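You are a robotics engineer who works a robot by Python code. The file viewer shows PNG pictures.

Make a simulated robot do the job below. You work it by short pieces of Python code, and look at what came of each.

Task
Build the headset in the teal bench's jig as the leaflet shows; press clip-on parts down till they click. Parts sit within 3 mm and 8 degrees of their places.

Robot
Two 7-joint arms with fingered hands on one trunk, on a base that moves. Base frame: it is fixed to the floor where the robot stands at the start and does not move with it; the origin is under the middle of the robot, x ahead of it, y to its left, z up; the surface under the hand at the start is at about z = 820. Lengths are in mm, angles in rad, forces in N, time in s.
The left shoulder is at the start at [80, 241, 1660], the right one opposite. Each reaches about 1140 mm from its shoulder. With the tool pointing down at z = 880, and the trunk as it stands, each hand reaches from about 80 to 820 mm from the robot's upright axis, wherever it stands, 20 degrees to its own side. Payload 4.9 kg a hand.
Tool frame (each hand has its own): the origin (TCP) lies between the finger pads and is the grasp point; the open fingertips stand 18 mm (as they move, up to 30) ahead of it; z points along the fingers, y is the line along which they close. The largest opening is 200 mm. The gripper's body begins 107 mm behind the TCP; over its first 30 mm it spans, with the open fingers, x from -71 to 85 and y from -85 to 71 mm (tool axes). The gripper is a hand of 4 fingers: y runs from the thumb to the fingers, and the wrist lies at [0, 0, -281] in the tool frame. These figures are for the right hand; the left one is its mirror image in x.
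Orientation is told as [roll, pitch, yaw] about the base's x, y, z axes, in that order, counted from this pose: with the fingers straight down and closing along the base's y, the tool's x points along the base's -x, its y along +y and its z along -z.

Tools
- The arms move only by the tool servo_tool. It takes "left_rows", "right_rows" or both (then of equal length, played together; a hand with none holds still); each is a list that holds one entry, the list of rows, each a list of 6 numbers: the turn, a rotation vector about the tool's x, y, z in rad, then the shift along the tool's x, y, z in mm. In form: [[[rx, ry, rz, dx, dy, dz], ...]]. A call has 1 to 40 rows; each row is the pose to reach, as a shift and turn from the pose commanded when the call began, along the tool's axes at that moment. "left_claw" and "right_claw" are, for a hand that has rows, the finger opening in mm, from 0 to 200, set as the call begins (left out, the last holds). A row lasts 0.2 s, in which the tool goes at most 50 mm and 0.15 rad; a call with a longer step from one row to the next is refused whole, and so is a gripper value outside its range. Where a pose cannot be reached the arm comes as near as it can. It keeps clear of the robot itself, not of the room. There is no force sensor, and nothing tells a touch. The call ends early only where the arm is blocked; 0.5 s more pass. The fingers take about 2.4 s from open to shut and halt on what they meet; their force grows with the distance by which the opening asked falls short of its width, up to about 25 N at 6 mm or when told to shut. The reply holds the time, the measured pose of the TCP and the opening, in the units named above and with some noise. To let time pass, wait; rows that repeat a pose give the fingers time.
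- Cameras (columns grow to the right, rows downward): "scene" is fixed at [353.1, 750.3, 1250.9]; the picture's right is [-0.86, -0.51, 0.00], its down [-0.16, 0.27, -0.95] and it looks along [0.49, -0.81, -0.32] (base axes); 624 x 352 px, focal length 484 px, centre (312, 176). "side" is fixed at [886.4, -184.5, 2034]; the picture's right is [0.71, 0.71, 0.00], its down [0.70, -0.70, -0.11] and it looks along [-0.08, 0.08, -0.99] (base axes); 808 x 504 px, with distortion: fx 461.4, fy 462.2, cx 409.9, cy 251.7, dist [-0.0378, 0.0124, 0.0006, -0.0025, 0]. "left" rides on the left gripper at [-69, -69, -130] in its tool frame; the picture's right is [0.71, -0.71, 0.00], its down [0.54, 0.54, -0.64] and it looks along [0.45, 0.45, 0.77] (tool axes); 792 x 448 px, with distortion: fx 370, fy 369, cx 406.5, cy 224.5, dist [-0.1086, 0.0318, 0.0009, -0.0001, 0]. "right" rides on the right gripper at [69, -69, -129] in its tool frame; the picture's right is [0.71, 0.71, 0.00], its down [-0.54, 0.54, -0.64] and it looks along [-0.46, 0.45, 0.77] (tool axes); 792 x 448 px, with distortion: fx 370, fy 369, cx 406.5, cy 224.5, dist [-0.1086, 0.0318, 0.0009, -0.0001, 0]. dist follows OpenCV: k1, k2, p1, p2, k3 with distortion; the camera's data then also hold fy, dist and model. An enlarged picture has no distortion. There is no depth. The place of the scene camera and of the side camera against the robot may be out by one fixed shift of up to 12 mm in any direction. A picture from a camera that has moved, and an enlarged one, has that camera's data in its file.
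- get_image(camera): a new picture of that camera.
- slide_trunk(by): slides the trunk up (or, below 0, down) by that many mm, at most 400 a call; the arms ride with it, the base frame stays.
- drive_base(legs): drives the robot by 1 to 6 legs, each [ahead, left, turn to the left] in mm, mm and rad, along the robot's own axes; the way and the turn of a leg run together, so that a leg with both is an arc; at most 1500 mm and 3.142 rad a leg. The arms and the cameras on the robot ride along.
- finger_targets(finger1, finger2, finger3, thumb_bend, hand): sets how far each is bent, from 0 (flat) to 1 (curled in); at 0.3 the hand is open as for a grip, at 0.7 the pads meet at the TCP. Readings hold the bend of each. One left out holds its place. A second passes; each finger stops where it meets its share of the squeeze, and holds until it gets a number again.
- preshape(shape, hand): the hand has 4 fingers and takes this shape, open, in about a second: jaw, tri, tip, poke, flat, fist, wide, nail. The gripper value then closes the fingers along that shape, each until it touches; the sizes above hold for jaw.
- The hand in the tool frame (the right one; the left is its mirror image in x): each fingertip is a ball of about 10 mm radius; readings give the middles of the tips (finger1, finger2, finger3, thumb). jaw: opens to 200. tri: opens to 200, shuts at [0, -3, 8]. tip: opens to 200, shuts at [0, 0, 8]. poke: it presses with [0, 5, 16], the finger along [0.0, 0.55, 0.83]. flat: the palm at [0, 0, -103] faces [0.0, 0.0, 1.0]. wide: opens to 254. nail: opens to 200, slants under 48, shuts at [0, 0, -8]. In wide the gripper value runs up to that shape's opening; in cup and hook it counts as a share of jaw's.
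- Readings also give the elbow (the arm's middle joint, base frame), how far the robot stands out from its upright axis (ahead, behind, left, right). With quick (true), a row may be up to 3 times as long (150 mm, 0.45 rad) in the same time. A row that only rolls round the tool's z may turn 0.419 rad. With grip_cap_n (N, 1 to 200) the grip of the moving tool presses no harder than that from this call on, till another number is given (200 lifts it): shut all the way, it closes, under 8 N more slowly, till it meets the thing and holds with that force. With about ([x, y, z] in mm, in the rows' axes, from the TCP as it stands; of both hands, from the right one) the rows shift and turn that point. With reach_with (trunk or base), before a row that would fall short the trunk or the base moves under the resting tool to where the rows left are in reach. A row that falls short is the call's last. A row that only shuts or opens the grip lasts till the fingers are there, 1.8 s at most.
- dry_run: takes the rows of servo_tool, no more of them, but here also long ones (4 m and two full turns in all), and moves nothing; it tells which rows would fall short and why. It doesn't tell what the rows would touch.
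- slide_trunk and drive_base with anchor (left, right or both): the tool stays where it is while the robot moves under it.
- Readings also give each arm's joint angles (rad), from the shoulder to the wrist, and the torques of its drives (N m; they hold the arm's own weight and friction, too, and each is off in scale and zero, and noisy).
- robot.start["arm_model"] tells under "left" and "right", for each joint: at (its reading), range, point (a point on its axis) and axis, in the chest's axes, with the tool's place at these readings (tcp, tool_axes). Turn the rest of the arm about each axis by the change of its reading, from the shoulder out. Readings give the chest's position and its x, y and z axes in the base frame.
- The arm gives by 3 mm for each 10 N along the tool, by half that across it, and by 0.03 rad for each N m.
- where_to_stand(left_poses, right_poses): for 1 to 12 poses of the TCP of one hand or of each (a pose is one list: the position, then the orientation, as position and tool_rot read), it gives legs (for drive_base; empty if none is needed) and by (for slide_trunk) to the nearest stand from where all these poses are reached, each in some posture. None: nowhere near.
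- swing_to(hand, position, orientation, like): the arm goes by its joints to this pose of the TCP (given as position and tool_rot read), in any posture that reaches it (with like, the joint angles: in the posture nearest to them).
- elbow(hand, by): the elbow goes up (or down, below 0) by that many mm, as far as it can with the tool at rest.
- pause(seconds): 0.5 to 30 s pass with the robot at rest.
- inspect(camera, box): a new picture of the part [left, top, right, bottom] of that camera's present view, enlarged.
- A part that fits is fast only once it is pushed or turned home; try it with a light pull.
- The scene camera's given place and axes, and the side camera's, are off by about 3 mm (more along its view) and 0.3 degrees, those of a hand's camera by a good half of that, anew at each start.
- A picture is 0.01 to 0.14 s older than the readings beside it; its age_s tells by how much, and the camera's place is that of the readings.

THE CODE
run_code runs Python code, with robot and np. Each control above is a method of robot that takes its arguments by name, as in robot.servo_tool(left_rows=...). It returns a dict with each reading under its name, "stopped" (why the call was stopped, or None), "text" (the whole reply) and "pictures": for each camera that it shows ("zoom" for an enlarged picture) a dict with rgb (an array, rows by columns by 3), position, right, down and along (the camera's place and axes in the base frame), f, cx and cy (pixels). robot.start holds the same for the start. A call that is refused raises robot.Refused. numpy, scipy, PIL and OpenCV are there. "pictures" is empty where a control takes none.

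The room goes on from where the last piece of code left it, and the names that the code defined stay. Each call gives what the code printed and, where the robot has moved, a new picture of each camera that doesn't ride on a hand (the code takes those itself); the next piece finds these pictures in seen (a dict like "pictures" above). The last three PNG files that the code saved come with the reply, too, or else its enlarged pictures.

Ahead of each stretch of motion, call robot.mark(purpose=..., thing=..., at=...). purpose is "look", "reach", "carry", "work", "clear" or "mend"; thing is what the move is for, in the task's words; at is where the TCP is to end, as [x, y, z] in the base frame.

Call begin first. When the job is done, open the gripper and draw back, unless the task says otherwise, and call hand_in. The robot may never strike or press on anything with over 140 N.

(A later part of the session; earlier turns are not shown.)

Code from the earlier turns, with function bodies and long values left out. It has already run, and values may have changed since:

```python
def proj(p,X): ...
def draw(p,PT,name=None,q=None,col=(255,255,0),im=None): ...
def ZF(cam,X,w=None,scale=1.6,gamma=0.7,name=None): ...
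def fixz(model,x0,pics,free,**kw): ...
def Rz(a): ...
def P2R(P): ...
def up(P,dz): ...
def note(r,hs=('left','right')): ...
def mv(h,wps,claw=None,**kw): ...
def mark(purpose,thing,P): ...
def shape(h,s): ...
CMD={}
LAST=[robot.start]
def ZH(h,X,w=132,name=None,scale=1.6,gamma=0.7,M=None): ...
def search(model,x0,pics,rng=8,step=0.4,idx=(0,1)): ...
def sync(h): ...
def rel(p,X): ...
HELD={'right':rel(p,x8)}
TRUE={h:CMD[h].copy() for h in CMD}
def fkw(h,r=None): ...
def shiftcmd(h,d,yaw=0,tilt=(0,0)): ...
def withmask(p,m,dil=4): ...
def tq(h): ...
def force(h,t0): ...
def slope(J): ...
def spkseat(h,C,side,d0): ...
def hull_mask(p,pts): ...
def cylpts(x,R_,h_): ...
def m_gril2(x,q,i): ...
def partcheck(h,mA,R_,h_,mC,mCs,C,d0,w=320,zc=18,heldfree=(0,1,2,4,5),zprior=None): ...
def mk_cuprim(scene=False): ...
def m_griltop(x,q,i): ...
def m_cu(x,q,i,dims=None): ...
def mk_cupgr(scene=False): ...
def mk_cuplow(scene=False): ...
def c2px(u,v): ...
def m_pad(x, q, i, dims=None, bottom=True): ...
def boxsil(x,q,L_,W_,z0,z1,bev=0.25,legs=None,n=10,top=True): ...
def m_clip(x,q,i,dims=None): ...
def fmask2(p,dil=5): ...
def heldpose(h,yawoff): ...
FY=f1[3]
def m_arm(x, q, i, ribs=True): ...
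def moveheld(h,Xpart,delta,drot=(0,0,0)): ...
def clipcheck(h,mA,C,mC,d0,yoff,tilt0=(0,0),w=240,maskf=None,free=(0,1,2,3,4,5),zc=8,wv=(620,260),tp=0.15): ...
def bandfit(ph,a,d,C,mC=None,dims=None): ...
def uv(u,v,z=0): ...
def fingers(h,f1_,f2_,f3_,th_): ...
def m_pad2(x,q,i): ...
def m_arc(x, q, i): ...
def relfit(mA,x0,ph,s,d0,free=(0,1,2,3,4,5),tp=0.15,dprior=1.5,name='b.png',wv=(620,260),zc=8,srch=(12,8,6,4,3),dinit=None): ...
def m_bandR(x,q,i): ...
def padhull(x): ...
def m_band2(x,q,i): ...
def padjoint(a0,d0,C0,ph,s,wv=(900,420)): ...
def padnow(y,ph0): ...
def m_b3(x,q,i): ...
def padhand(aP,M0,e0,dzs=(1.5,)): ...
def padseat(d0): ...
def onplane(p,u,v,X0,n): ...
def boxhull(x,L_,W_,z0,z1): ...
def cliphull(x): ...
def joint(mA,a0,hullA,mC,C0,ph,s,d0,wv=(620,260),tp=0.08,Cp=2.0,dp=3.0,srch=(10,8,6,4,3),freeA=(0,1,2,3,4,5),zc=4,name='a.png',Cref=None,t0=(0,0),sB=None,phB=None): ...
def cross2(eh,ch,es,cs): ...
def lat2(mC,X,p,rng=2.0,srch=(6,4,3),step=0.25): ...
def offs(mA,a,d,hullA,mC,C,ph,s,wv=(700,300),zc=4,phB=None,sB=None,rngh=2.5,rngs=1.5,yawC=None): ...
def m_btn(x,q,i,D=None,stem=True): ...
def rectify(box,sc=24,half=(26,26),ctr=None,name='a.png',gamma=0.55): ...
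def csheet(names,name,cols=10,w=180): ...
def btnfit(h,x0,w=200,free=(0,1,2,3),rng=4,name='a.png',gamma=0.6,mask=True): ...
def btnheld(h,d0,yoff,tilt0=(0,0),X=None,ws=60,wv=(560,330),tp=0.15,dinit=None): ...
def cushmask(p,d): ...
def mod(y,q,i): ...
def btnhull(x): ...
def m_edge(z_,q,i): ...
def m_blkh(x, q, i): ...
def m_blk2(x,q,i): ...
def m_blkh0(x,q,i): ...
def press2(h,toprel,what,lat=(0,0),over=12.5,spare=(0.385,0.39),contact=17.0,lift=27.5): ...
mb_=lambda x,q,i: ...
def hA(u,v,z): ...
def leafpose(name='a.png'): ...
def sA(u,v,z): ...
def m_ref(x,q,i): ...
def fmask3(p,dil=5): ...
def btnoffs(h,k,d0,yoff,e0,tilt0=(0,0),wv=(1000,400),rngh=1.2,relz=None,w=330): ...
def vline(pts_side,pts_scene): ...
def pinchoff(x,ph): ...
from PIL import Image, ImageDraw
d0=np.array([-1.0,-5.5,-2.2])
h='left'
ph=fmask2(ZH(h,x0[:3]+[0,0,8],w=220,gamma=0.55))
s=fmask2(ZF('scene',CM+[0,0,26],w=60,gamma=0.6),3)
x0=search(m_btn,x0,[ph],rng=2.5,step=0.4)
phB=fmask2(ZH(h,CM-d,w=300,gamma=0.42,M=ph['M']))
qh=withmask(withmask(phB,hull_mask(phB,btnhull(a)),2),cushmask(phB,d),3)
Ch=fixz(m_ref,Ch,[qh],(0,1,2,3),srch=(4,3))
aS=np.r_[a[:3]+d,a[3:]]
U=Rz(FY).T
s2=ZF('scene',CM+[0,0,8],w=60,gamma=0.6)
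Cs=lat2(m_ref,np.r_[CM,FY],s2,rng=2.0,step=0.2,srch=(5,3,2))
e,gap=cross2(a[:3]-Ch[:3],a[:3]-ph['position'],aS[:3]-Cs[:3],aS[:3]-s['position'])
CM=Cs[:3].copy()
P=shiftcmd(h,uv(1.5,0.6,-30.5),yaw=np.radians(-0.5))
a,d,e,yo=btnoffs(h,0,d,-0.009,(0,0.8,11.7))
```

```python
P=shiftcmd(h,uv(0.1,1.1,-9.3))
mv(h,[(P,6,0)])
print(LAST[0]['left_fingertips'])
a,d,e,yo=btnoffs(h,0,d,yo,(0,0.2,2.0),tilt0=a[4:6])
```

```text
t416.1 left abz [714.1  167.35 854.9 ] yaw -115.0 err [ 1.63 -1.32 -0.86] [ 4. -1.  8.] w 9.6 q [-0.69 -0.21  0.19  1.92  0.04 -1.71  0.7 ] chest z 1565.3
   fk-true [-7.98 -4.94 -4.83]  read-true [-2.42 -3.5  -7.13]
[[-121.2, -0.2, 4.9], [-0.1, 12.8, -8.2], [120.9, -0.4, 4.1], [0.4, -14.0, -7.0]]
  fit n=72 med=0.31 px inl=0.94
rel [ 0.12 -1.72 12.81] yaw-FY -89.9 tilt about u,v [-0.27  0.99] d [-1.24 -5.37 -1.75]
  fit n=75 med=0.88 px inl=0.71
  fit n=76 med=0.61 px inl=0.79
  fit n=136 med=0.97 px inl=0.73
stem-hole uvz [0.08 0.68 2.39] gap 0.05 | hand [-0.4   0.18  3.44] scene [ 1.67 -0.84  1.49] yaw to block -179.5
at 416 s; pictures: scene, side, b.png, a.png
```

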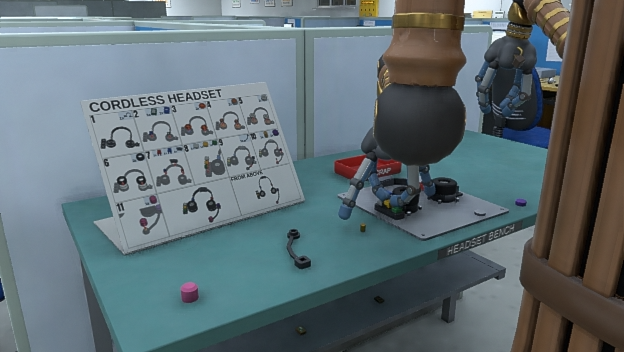

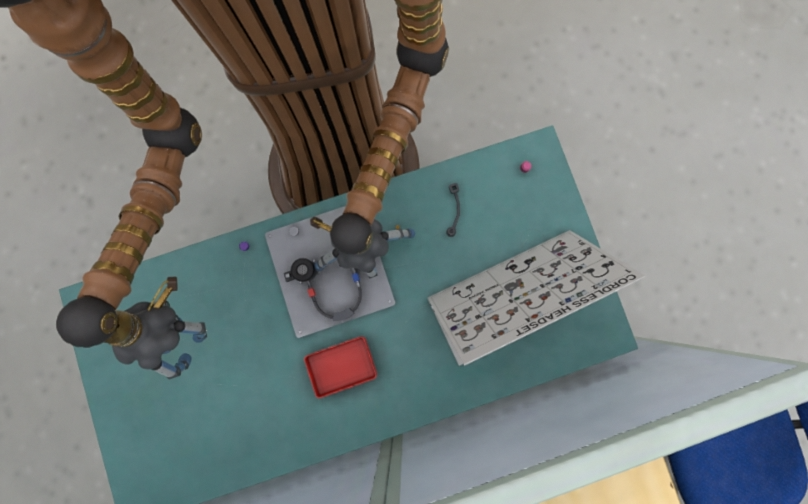

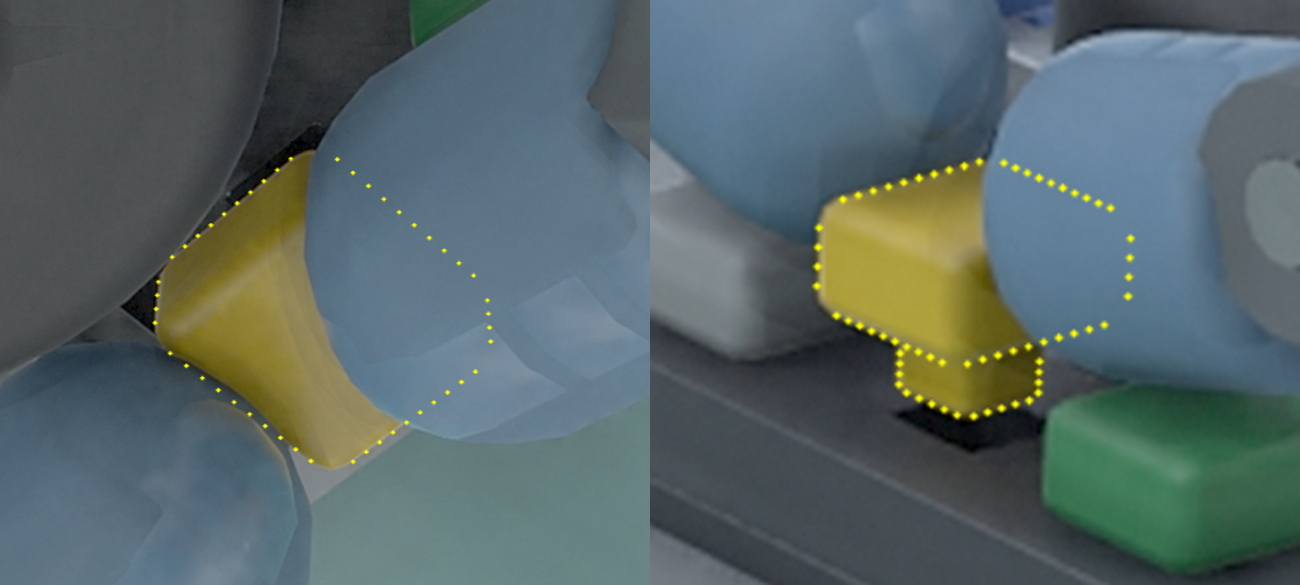

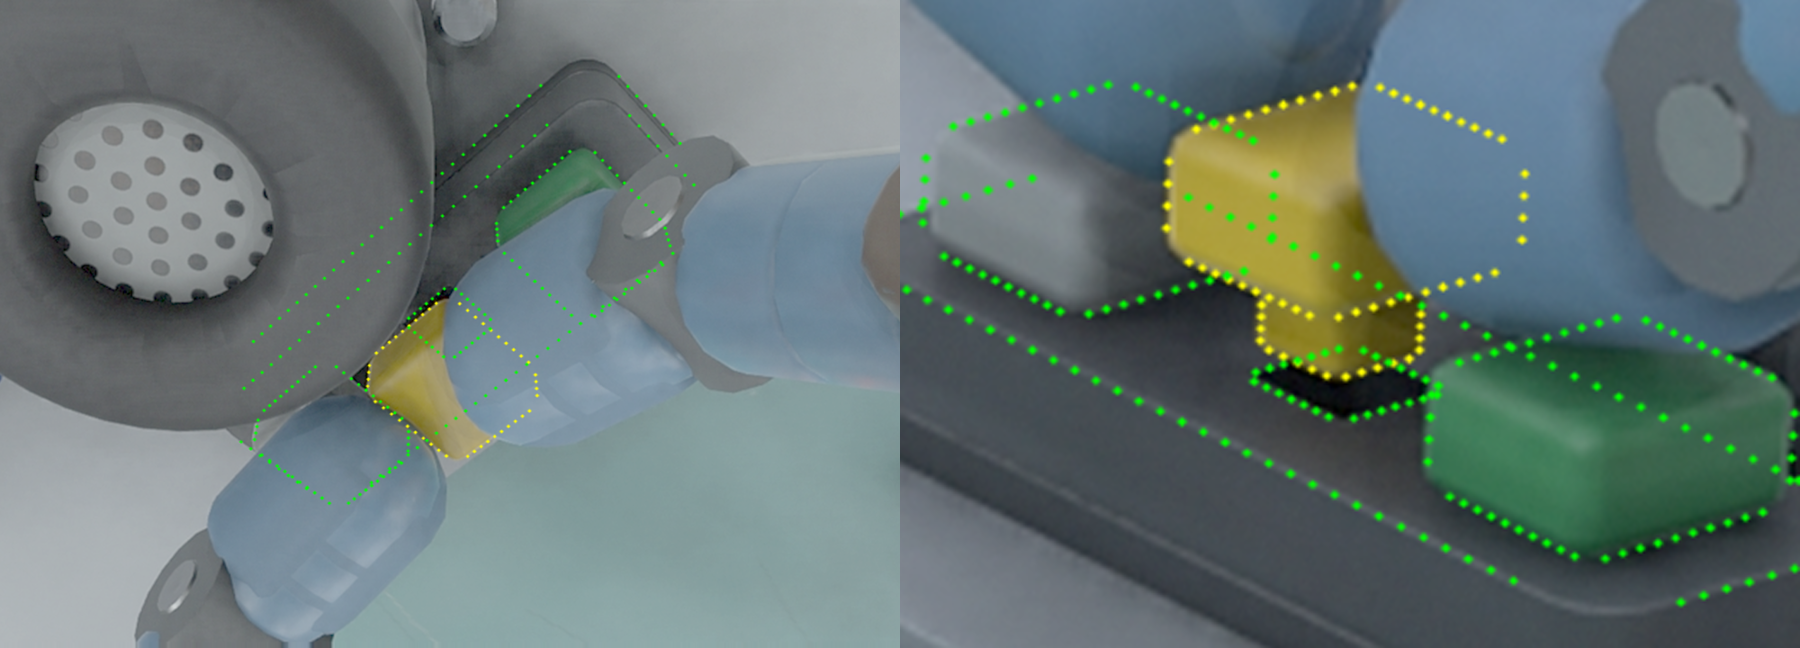

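```python
P=shiftcmd(h,uv(0,-0.7,-1.4))
mv(h,[(P,4,0)])
print(LAST[0]['left_fingertips'])
a,d,e,yo=btnoffs(h,0,d,yo,(0,0.0,1.2),tilt0=a[4:6])
```

```text
t416.6 left abz [711.05 165.39 853.1 ] yaw -115.2 err [-1.67 -1.09 -1.26] [0. 1. 5.] w 9.6 q [-0.7  -0.21  0.18  1.92  0.04 -1.71  0.7 ] chest z 1565.3
   fk-true [-8.8  -4.95 -5.11]  read-true [-5.47 -4.75 -7.53]
[[-121.2, -0.2, 4.9], [-0.1, 12.8, -8.2], [120.9, -0.4, 4.1], [0.4, -14.0, -7.0]]
  fit n=67 med=0.33 px inl=0.90
rel [ 0.87 -1.07 13.91] yaw-FY -89.0 tilt about u,v [0.51 0.98] d [ 0.17 -4.95  0.04]
  fit n=67 med=1.02 px inl=0.70
  fit n=67 med=0.89 px inl=0.76
  fit n=119 med=0.76 px inl=0.75
stem-hole uvz [-0.24 -0.11  0.53] gap 0.48 | hand [-0.23 -0.03  0.03] scene [ 0.6  -0.63  0.3 ] yaw to block -179.3
at 417 s; pictures: scene, side, b.png, a.png
```

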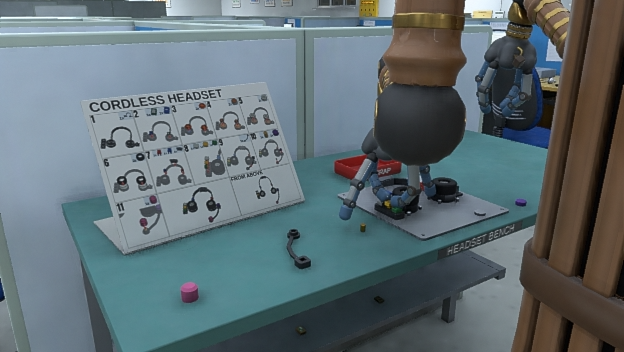

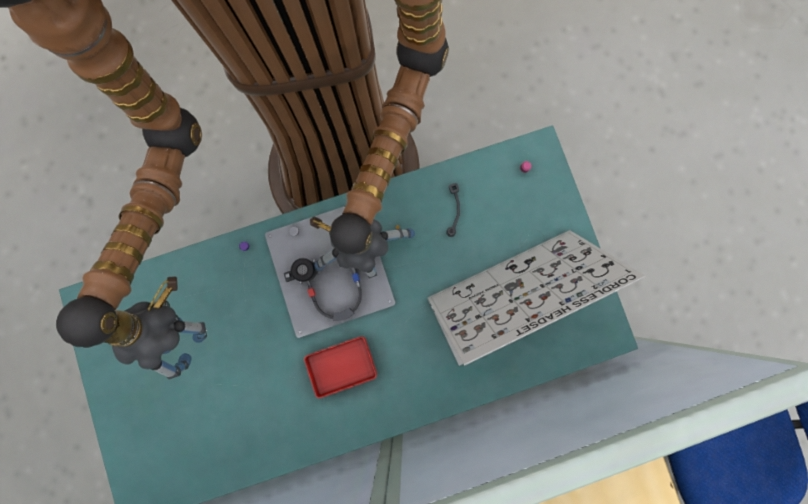

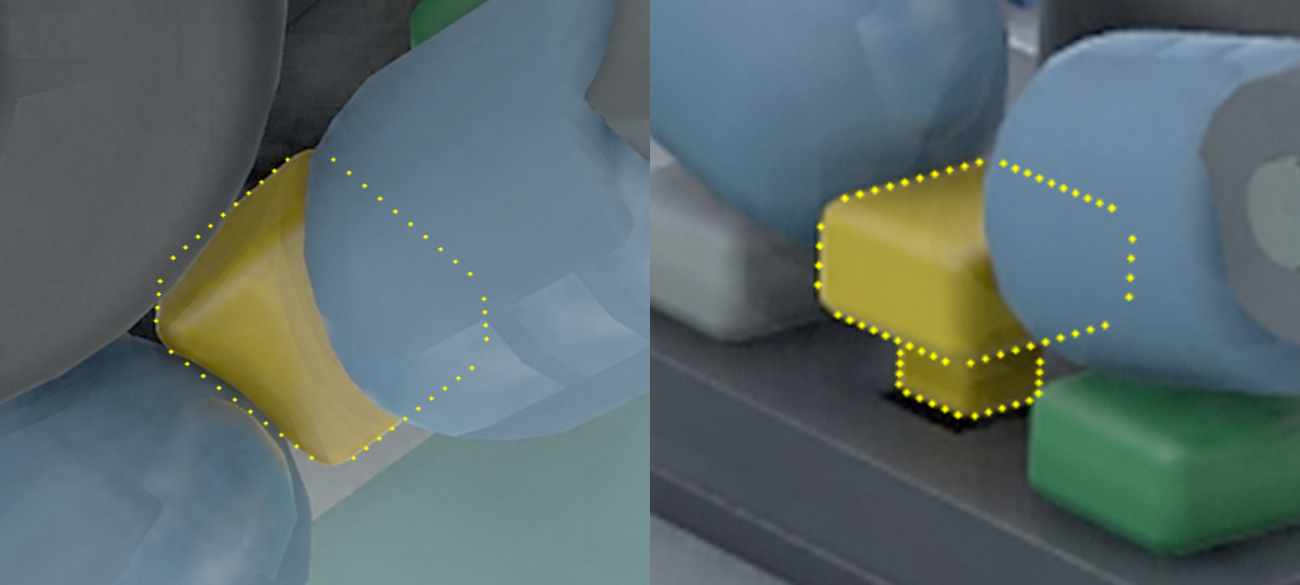

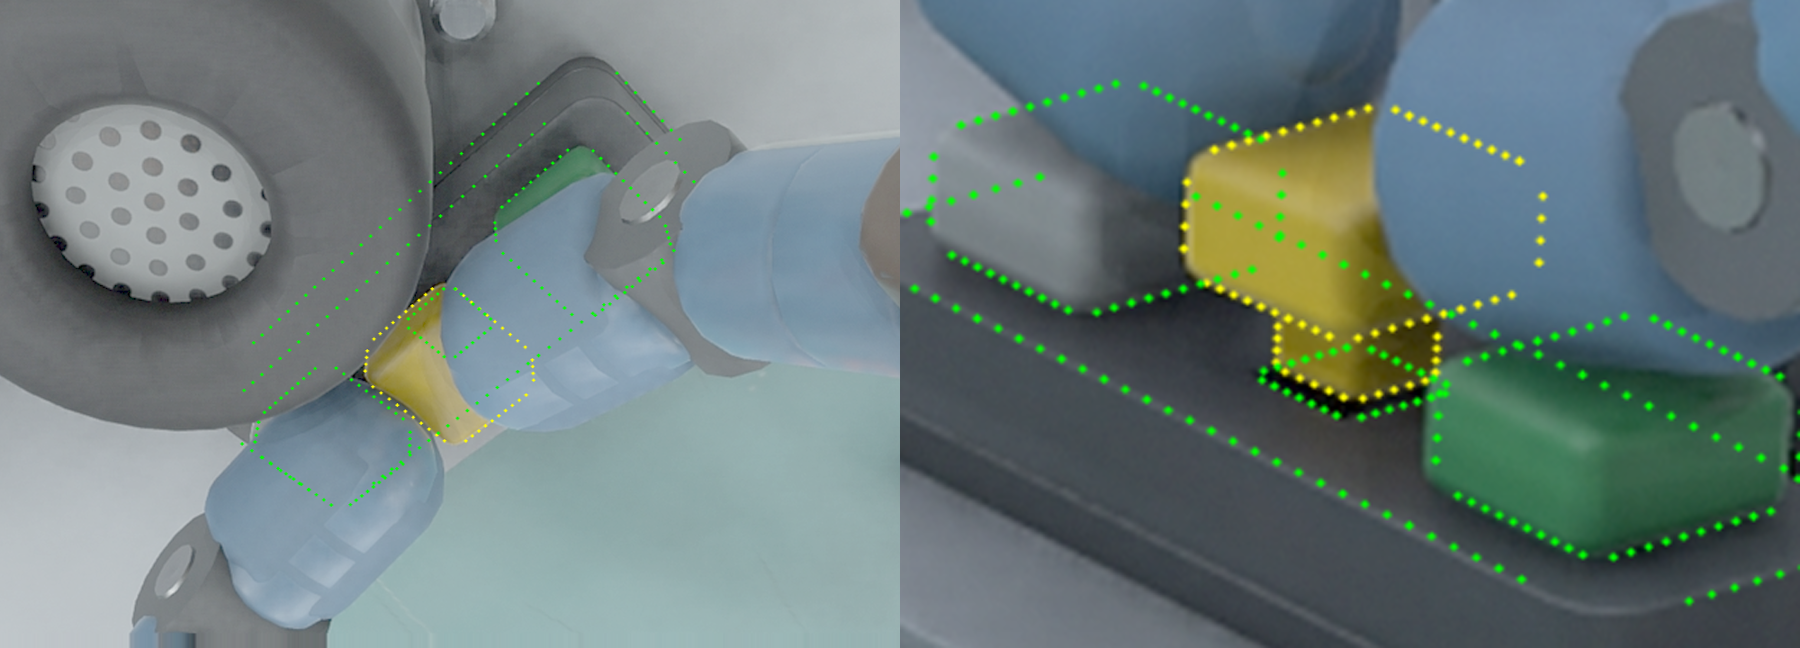

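```python
B0=CMD[h].copy()
Pr=shiftcmd(h,uv(0,22,45))
mark('clear','yellow button',Pr)
def rowsof(h,poses):
    from scipy.spatial.transform import Rotation as Ro
    R0_=P2R(CMD[h]); rows=[]
    for P in poses:
        rows.append(list(Ro.from_matrix(R0_.T@P2R(P)).as_rotvec())+list(R0_.T@(P[:3]-CMD[h][:3])))
    return rows
Ls=[shiftcmd(h,uv(0,0,-0.3)),shiftcmd(h,uv(0,9,8)),shiftcmd(h,uv(0,19,26)),shiftcmd(h,uv(0,22,40)),Pr]
rows=rowsof(h,Ls); print(np.round(rows,2))
r=robot.servo_tool(left_rows=[[list(map(float,x)) for x in rows]],left_claw=24.0)
CMD[h][:]=Pr; 
try: TRUE[h][:]=Pr
except Exception as ex: print(ex)
note(r)
print(r['stopped'],r['left_fingertips'])
ph=ZH('left',CM-d,w=300,gamma=0.5,name='b.png'); s=ZF('scene',CM+[0,0,8],w=50,gamma=0.6,name='c.png')
```

```text
[[  0.    0.    0.    0.    0.    0.3]
 [  0.    0.    0.    9.    0.   -8. ]
 [  0.    0.    0.   19.   -0.  -26. ]
 [  0.    0.    0.   22.    0.  -40. ]
 [  0.    0.    0.   22.    0.  -45. ]]
t418.9 left abz [713.74 190.16 899.4 ] yaw -115.2 err [2.25 0.06 0.04] [-0. -1.  5.] w 24.0 q [-0.67 -0.24  0.21  2.05  0.05 -1.81  0.66] chest z 1565.3
t418.9 right abz [ 798.61 -272.64 1012.  ] yaw -116.4 err [-2.42 -1.75  2.  ] [-1.  2. -6.] w 49.3 q [ 0.33  0.03 -0.08  2.06  0.09 -1.89 -0.37] chest z 1565.3
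None [[-145.7, 0.3, -12.4], [0.0, 21.6, -8.3], [146.1, -0.6, -12.6], [0.3, -22.3, -8.1]]
at 419 s; pictures: scene, side, b.png, c.png
```

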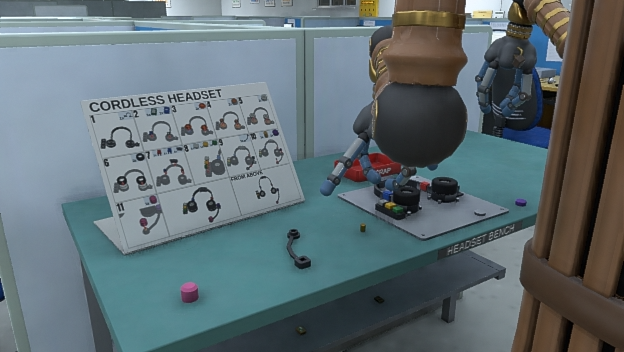

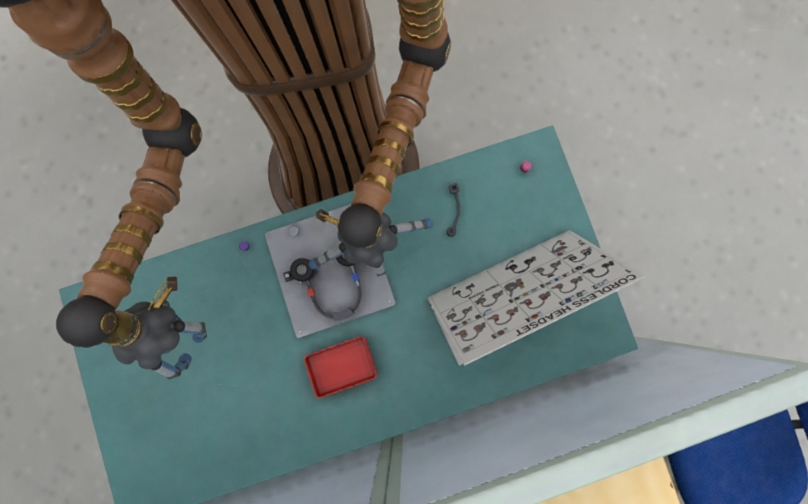

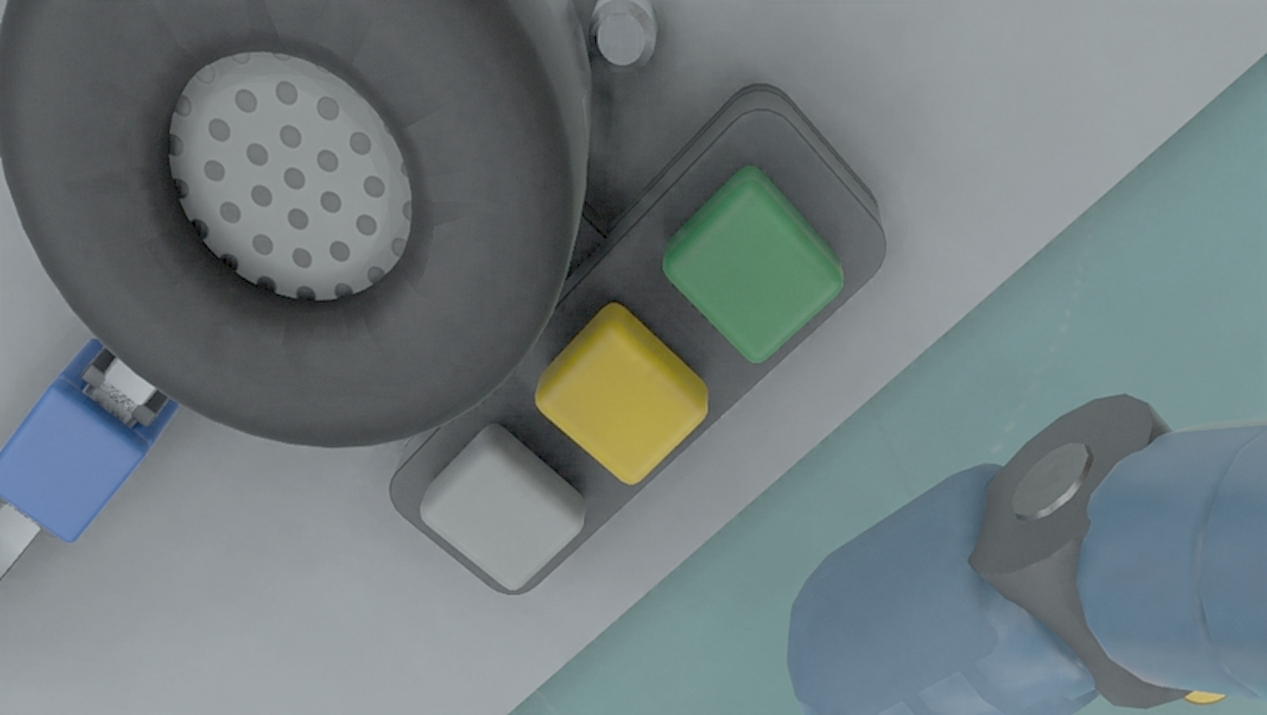

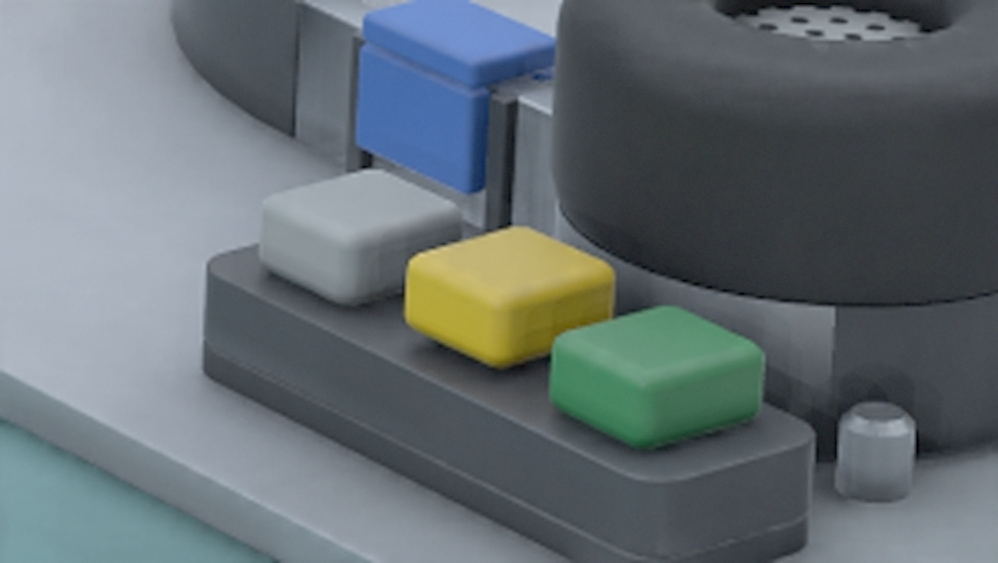

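```python
def btnstate(h,ph,s,d):
    out={}
    for k,nm in ((1,'grey'),(0,'yellow'),(-1,'green')):
        x0=np.r_[CM+uv(24*k,0,-5.8),FY+np.pi/2,0,0]
        xs=lat2(m_btn,x0,s,rng=1.5,step=0.2,srch=(4,3)); out[nm]=xs
        print(nm,'scene',Rz(FY).T@(xs[:3]-x0[:3]))
    return out
o=btnstate(h,ph,s,d)
im=None
for nm in o: im=draw(s,m_btn(o[nm],s,1),im=im)
Image.fromarray(im).save('c.png')
xy,ph=btnfit(h,np.r_[CM-d+[0,0,-4.5],FY+np.pi/2,0,0],w=160,name='a.png')
print('yaw to frame',np.degrees(xy[3]-FY)-90)
mark('work','press the yellow button home',np.r_[xy[:2],860])
r=shape(h,'poke')
```

```text
fit n=57 med=0.73 px inl=0.70
grey scene [-1.2  -1.85  0.05]
  fit n=56 med=0.90 px inl=0.68
yellow scene [-0.85 -1.93  1.06]
  fit n=62 med=0.89 px inl=0.85
green scene [-0.89 -1.38  0.05]
  fit n=48 med=0.24 px inl=1.00
rel [-24.16  -3.16  63.97] yaw rel 0.3 x [ 710.9  -166.84  835.43] tilt [0. 0.]
yaw to frame 0.5628666487451
t420.5 left abz [713.65 190.11 899.5 ] yaw -115.2 err [2.15 0.06 0.14] [-0. -1.  5.] w 0.2 q [-0.67 -0.24  0.21  2.05  0.05 -1.81  0.66] chest z 1565.3
[[-33.0, -0.1, -35.0], [0.8, 31.7, -34.4], [33.1, 0.1, -38.8], [0.4, 7.3, 5.1]] [0.75, 0.75, 0.75, 0.82]
at 421 s; pictures: scene, side, c.png, a.png
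```

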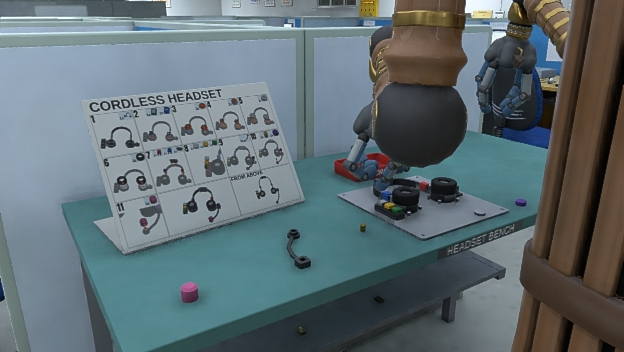

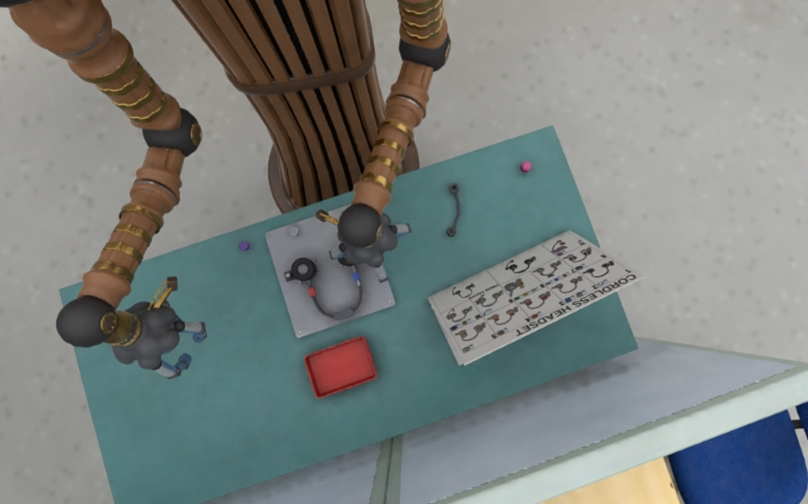

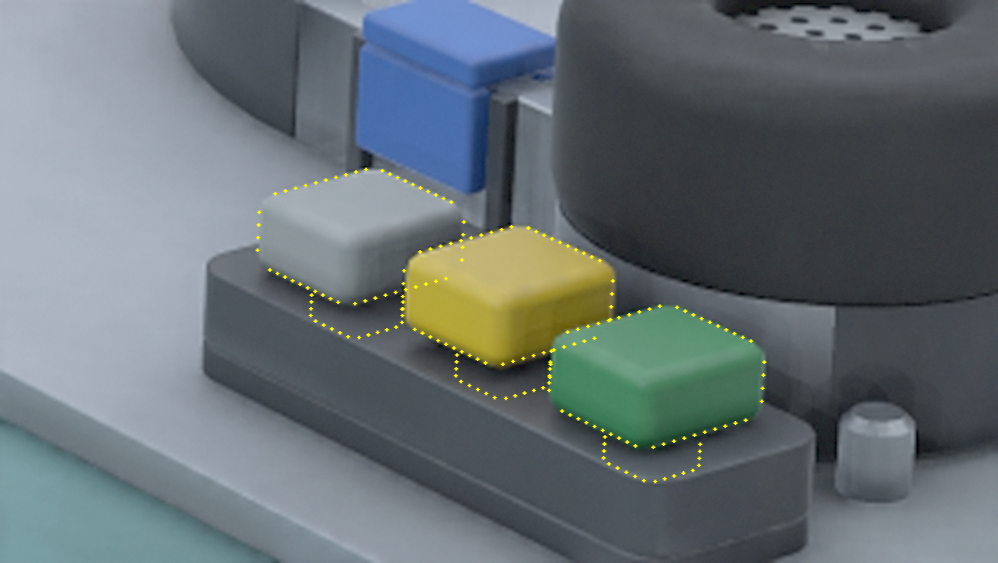

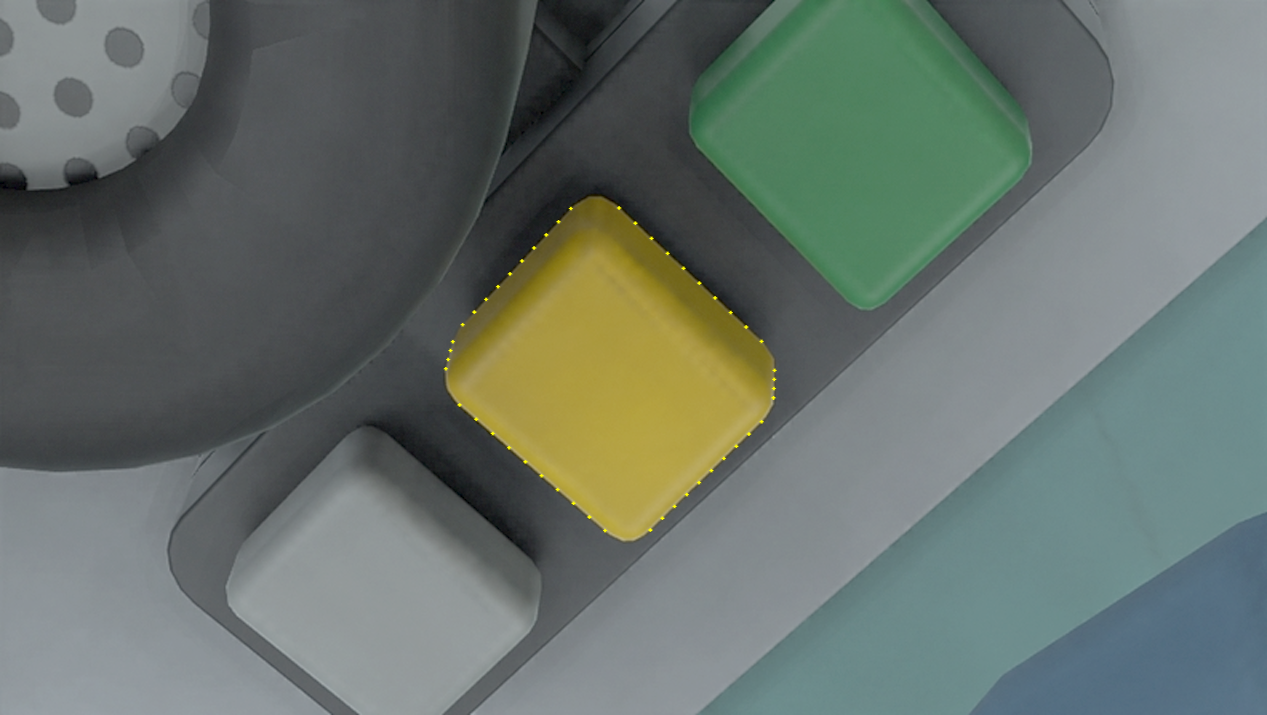

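```python
sync(h)
B=shiftcmd(h,P2R(CMD[h])@np.array([-23.4,-8.0,32.8]))
mv(h,[(up(B,26),14,6),(up(B,5),10,0)],grip_cap_n=200.0)
print(LAST[0]['left_fingertips'])
xy2,ph=btnfit(h,xy,w=200,name='a.png',free=(0,1))
s=ZF('scene',CM+[0,0,14],w=50,gamma=0.6,name='c.png')
```

```text
t422.0 left abz [702.37 166.01 870.5 ] yaw -115.2 err [-3.59  1.16 -1.2 ] [0. 1. 0.] w 0.2 q [-0.68 -0.22  0.16  1.97  0.04 -1.75  0.71] chest z 1565.3
   fk-true [-5.18 -1.29  1.2 ]  read-true [-1.83  0.45 -1.06]
[[-33.8, -0.4, -38.3], [0.6, 34.2, -37.7], [34.9, -0.4, -38.3], [0.3, -0.4, 7.7]]
  fit n=17 med=0.48 px inl=0.65
rel [ 2.67  9.11 35.06] yaw rel 0.3 x [ 712.45 -164.36  835.43] tilt [0. 0.]
at 422 s; pictures: scene, side, a.png, c.png
```

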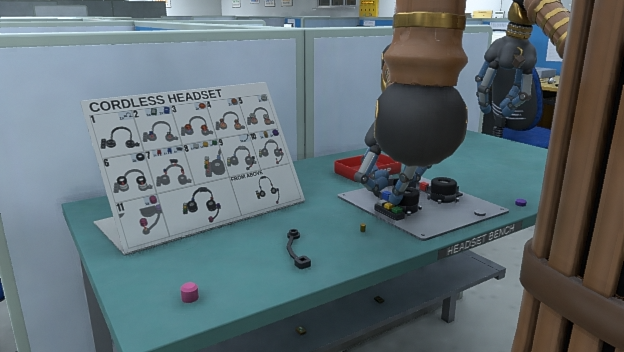

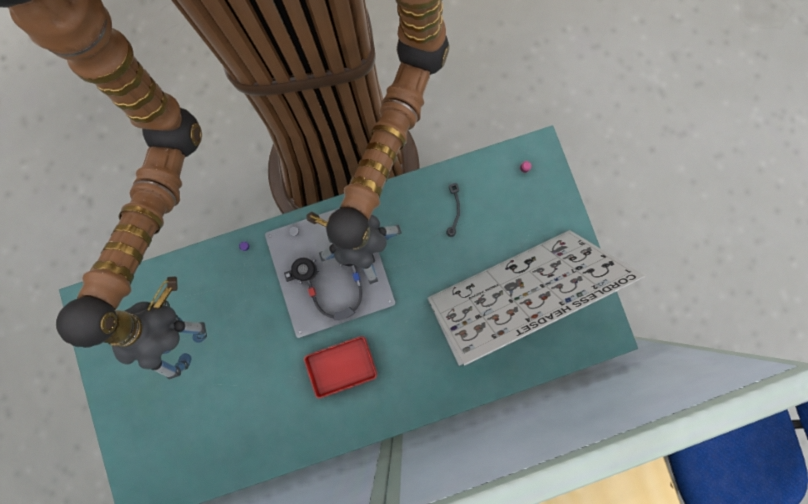

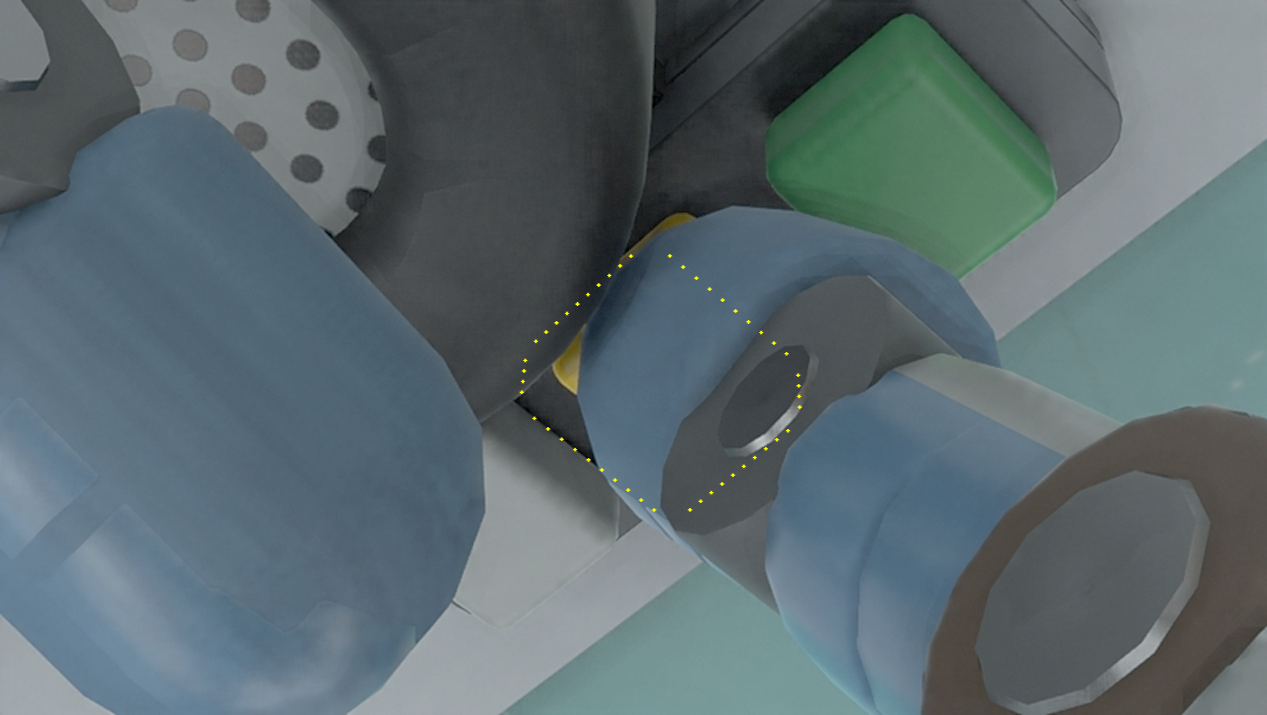

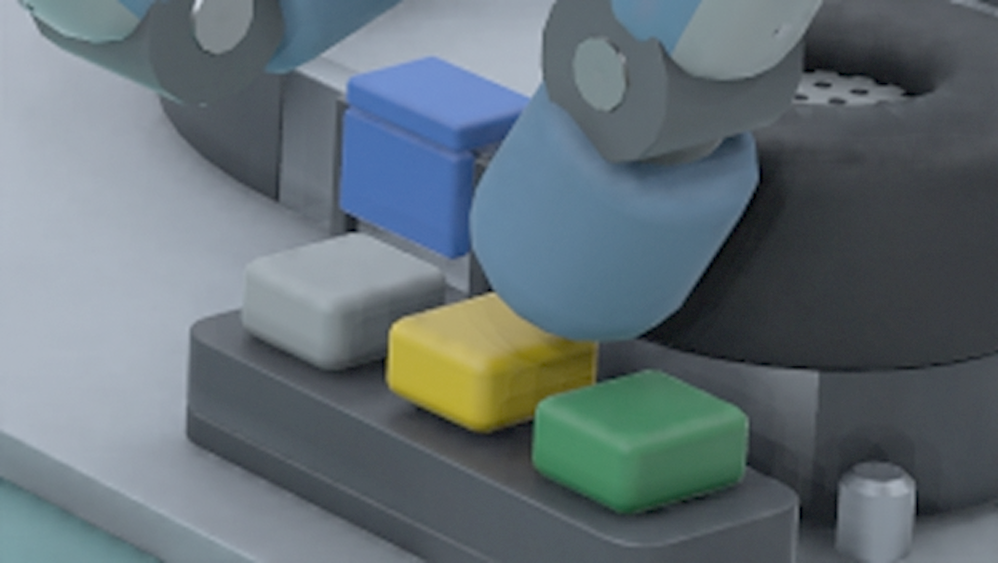

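```python
xg,ph=btnfit(h,np.r_[xy[:3]+uv(-24,0,-1),xy[3:]],w=200,name='a.png',free=(0,1,2),rng=3)
Y=xg[:3]+uv(24,0,1); print(rel(ph,Y))
xs=lat2(m_btn,o['yellow'],s,rng=0.6,step=0.2,srch=(4,3)); dd=xs[:3]-Y; print(dd)
M=ph['M']; R=P2R(M)
im=Image.fromarray(draw(s,m_btn(xs,s,1))); dr=ImageDraw.Draw(im); sc=im.size[0]/s['rgb'].shape[1]
tip=LAST[0]['left_fingertips'][3]
Cw=M[:3]+R@np.array(tip)+dd; c=proj(s,Cw[None])[0]*sc; mm=np.linalg.norm(proj(s,(Cw+np.array(s['right']))[None])[0]*sc-c)
for rr in (0.3,10,13): dr.ellipse([c[0]-rr*mm,c[1]-rr*mm,c[0]+rr*mm,c[1]+rr*mm],outline=(255,0,0))
im.save('c.png')
```

```text
fit n=29 med=1.20 px inl=0.62
rel [  3.36 -16.11  38.05] yaw rel 0.3 x [ 689.92 -152.97  832.46] tilt [0. 0.]
[ 3.24  7.88 37.03]
  fit n=41 med=0.67 px inl=0.66
[-2.3  -7.57  0.48]
at 422 s; pictures: a.png, c.png
```

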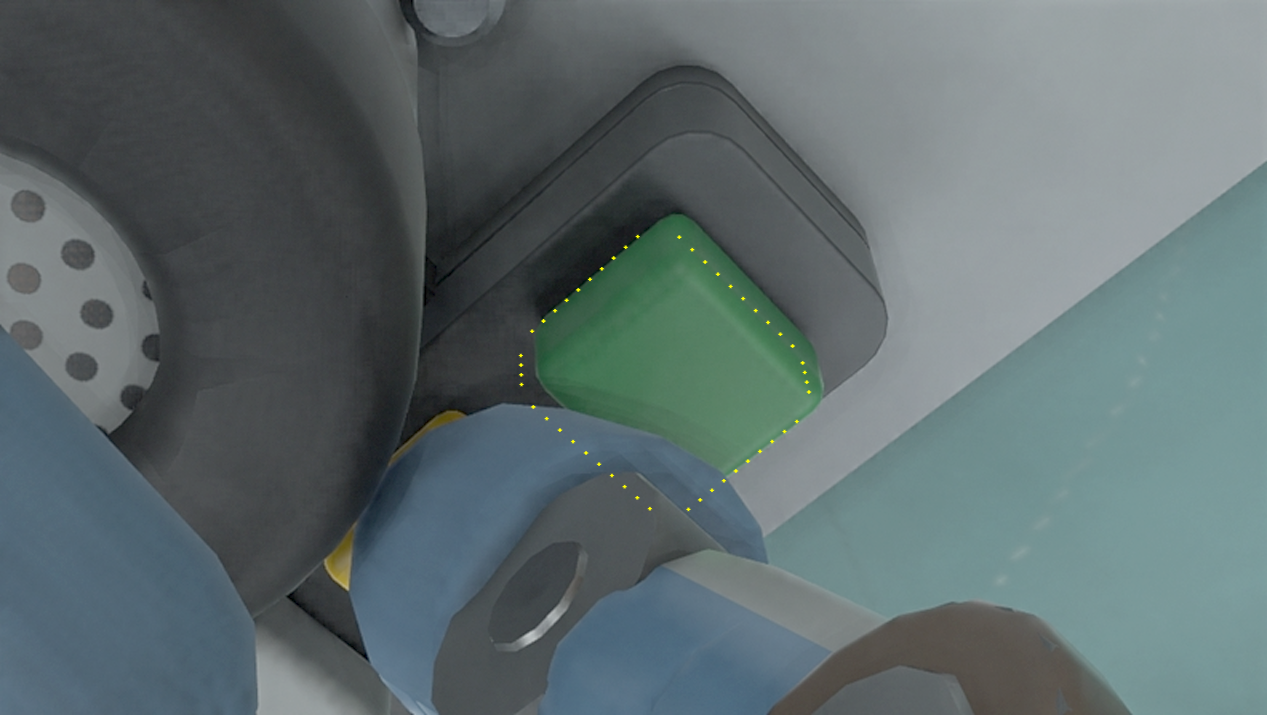

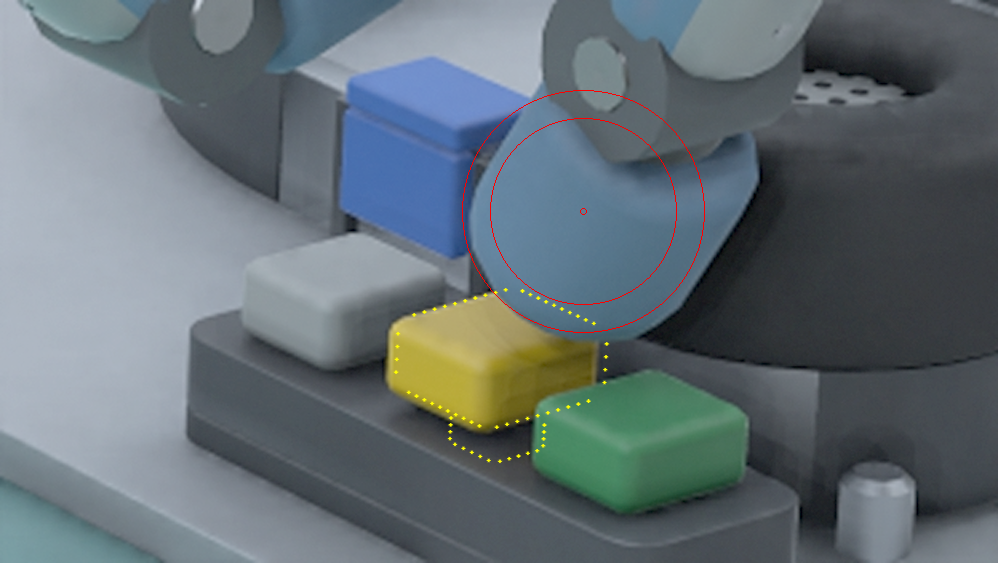

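```python
B=shiftcmd(h,P2R(CMD[h])@np.array([3.2,7.0,0]))
mv(h,[(up(B,1.5),6,0)])
s=ZF('scene',CM+[0,0,14],w=50,gamma=0.6,name='b.png')
t0=tq(h); F0=fkw(h)
mv(h,[(up(B,-12.5),6,0)])
print('fk',Rz(FY).T@(fkw(h)-F0)[:3],force(h,t0),LAST[0]['left_fingertips'])
s=ZF('scene',CM+[0,0,14],w=50,gamma=0.6,name='c.png')
```

```text
t422.8 left abz [711.05 167.18 871.3 ] yaw -115.2 err [-2.99 -1.55 -1.9 ] [0. 1. 0.] w 0.2 q [-0.68 -0.21  0.17  1.96  0.04 -1.75  0.69] chest z 1565.3
   fk-true [-5.45 -1.5   0.13]  read-true [-0.08 -1.71 -1.76]
t423.9 left abz [709.22 167.28 865.7 ] yaw -115.2 err [-4.59 -0.65  6.5 ] [0. 1. 0.] w 0.2 q [-0.68 -0.21  0.17  1.95  0.04 -1.74  0.69] chest z 1566.3
   fk-true [-7.03 -0.86  8.8 ]  read-true [-1.92 -1.61  6.64]
fk [-1.56  0.66 -5.34] (np.float64(-14.700294972866056), array([  5.51,  -4.02, -18.24])) [[-33.8, -0.4, -38.3], [0.6, 34.2, -37.7], [34.9, -0.4, -38.3], [0.0, 3.6, 5.3]]
at 424 s; pictures: scene, side, b.png, c.png
```

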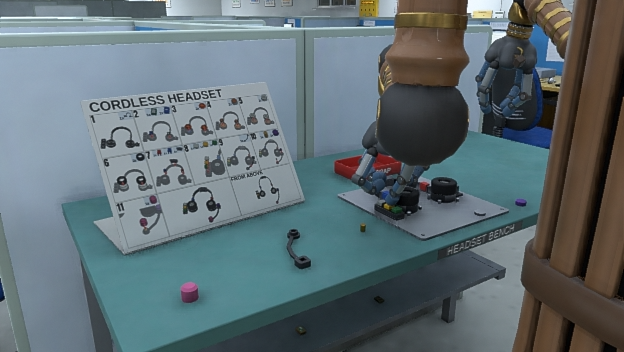

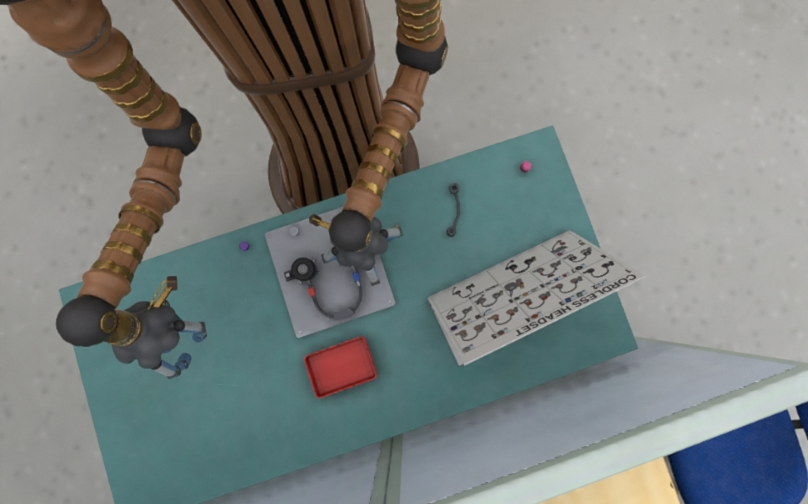

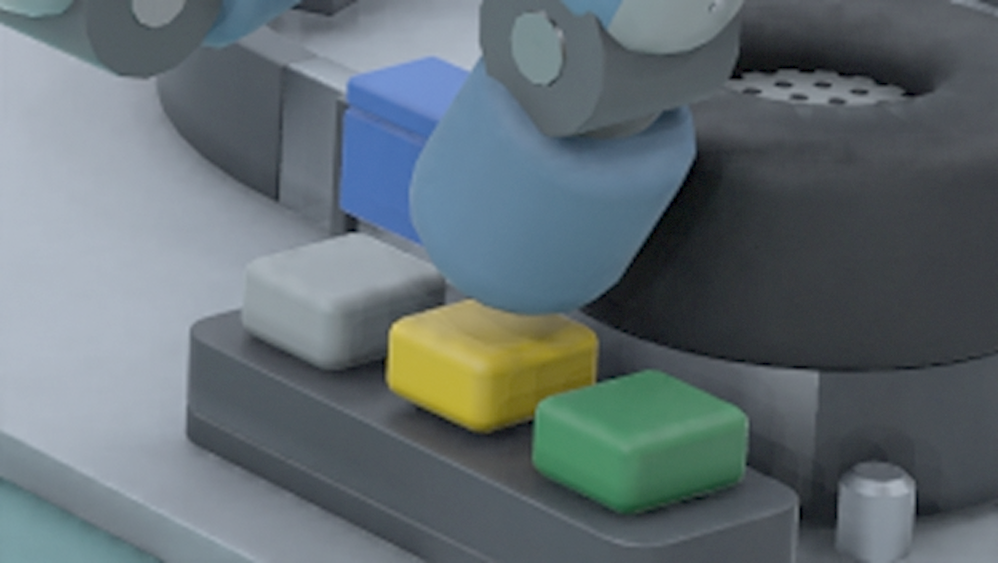

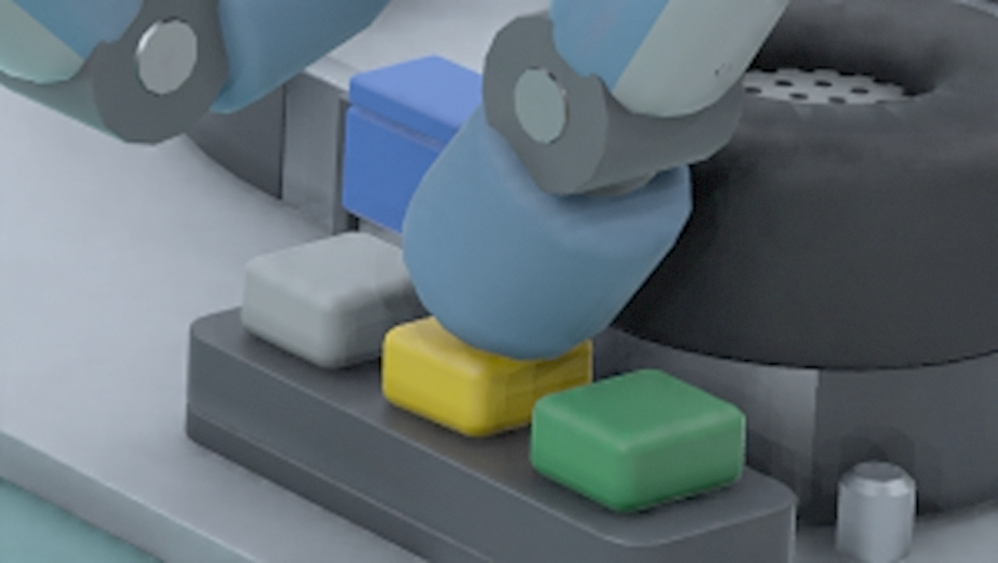

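```python
mv(h,[(up(B,-16),4,0)])
print('fk',Rz(FY).T@(fkw(h)-F0)[:3],force(h,t0),LAST[0]['left_fingertips'])
s=ZF('scene',CM+[0,0,8],w=50,gamma=0.6,name='b.png')
o=btnstate(h,ph,s,d)
im=None
for nm in o: im=draw(s,m_btn(o[nm],s,1),im=im)
Image.fromarray(im).save('c.png')
```

```text
t424.6 left abz [708.55 166.83 864.1 ] yaw -115.2 err [-5.39 -0.75  8.4 ] [2. 0. 0.] w 0.2 q [-0.68 -0.21  0.17  1.94  0.04 -1.74  0.69] chest z 1565.5
   fk-true [-6.24 -1.45 11.29]  read-true [-2.59 -2.06  8.54]
fk [-0.78  0.07 -6.34] (np.float64(-24.00464260694896), array([  6.39,  -8.8 , -30.46])) [[-33.8, -0.4, -38.3], [0.6, 34.2, -37.7], [34.9, -0.4, -38.3], [0.0, 3.6, 5.3]]
  fit n=48 med=0.72 px inl=0.92
grey scene [-0.25 -0.31 -0.11]
  fit n=45 med=0.49 px inl=0.87
yellow scene [ 0.04  0.15 -0.15]
  fit n=61 med=0.71 px inl=0.82
green scene [ 0.2   0.42 -0.2 ]
at 425 s; pictures: scene, side, b.png, c.png
```

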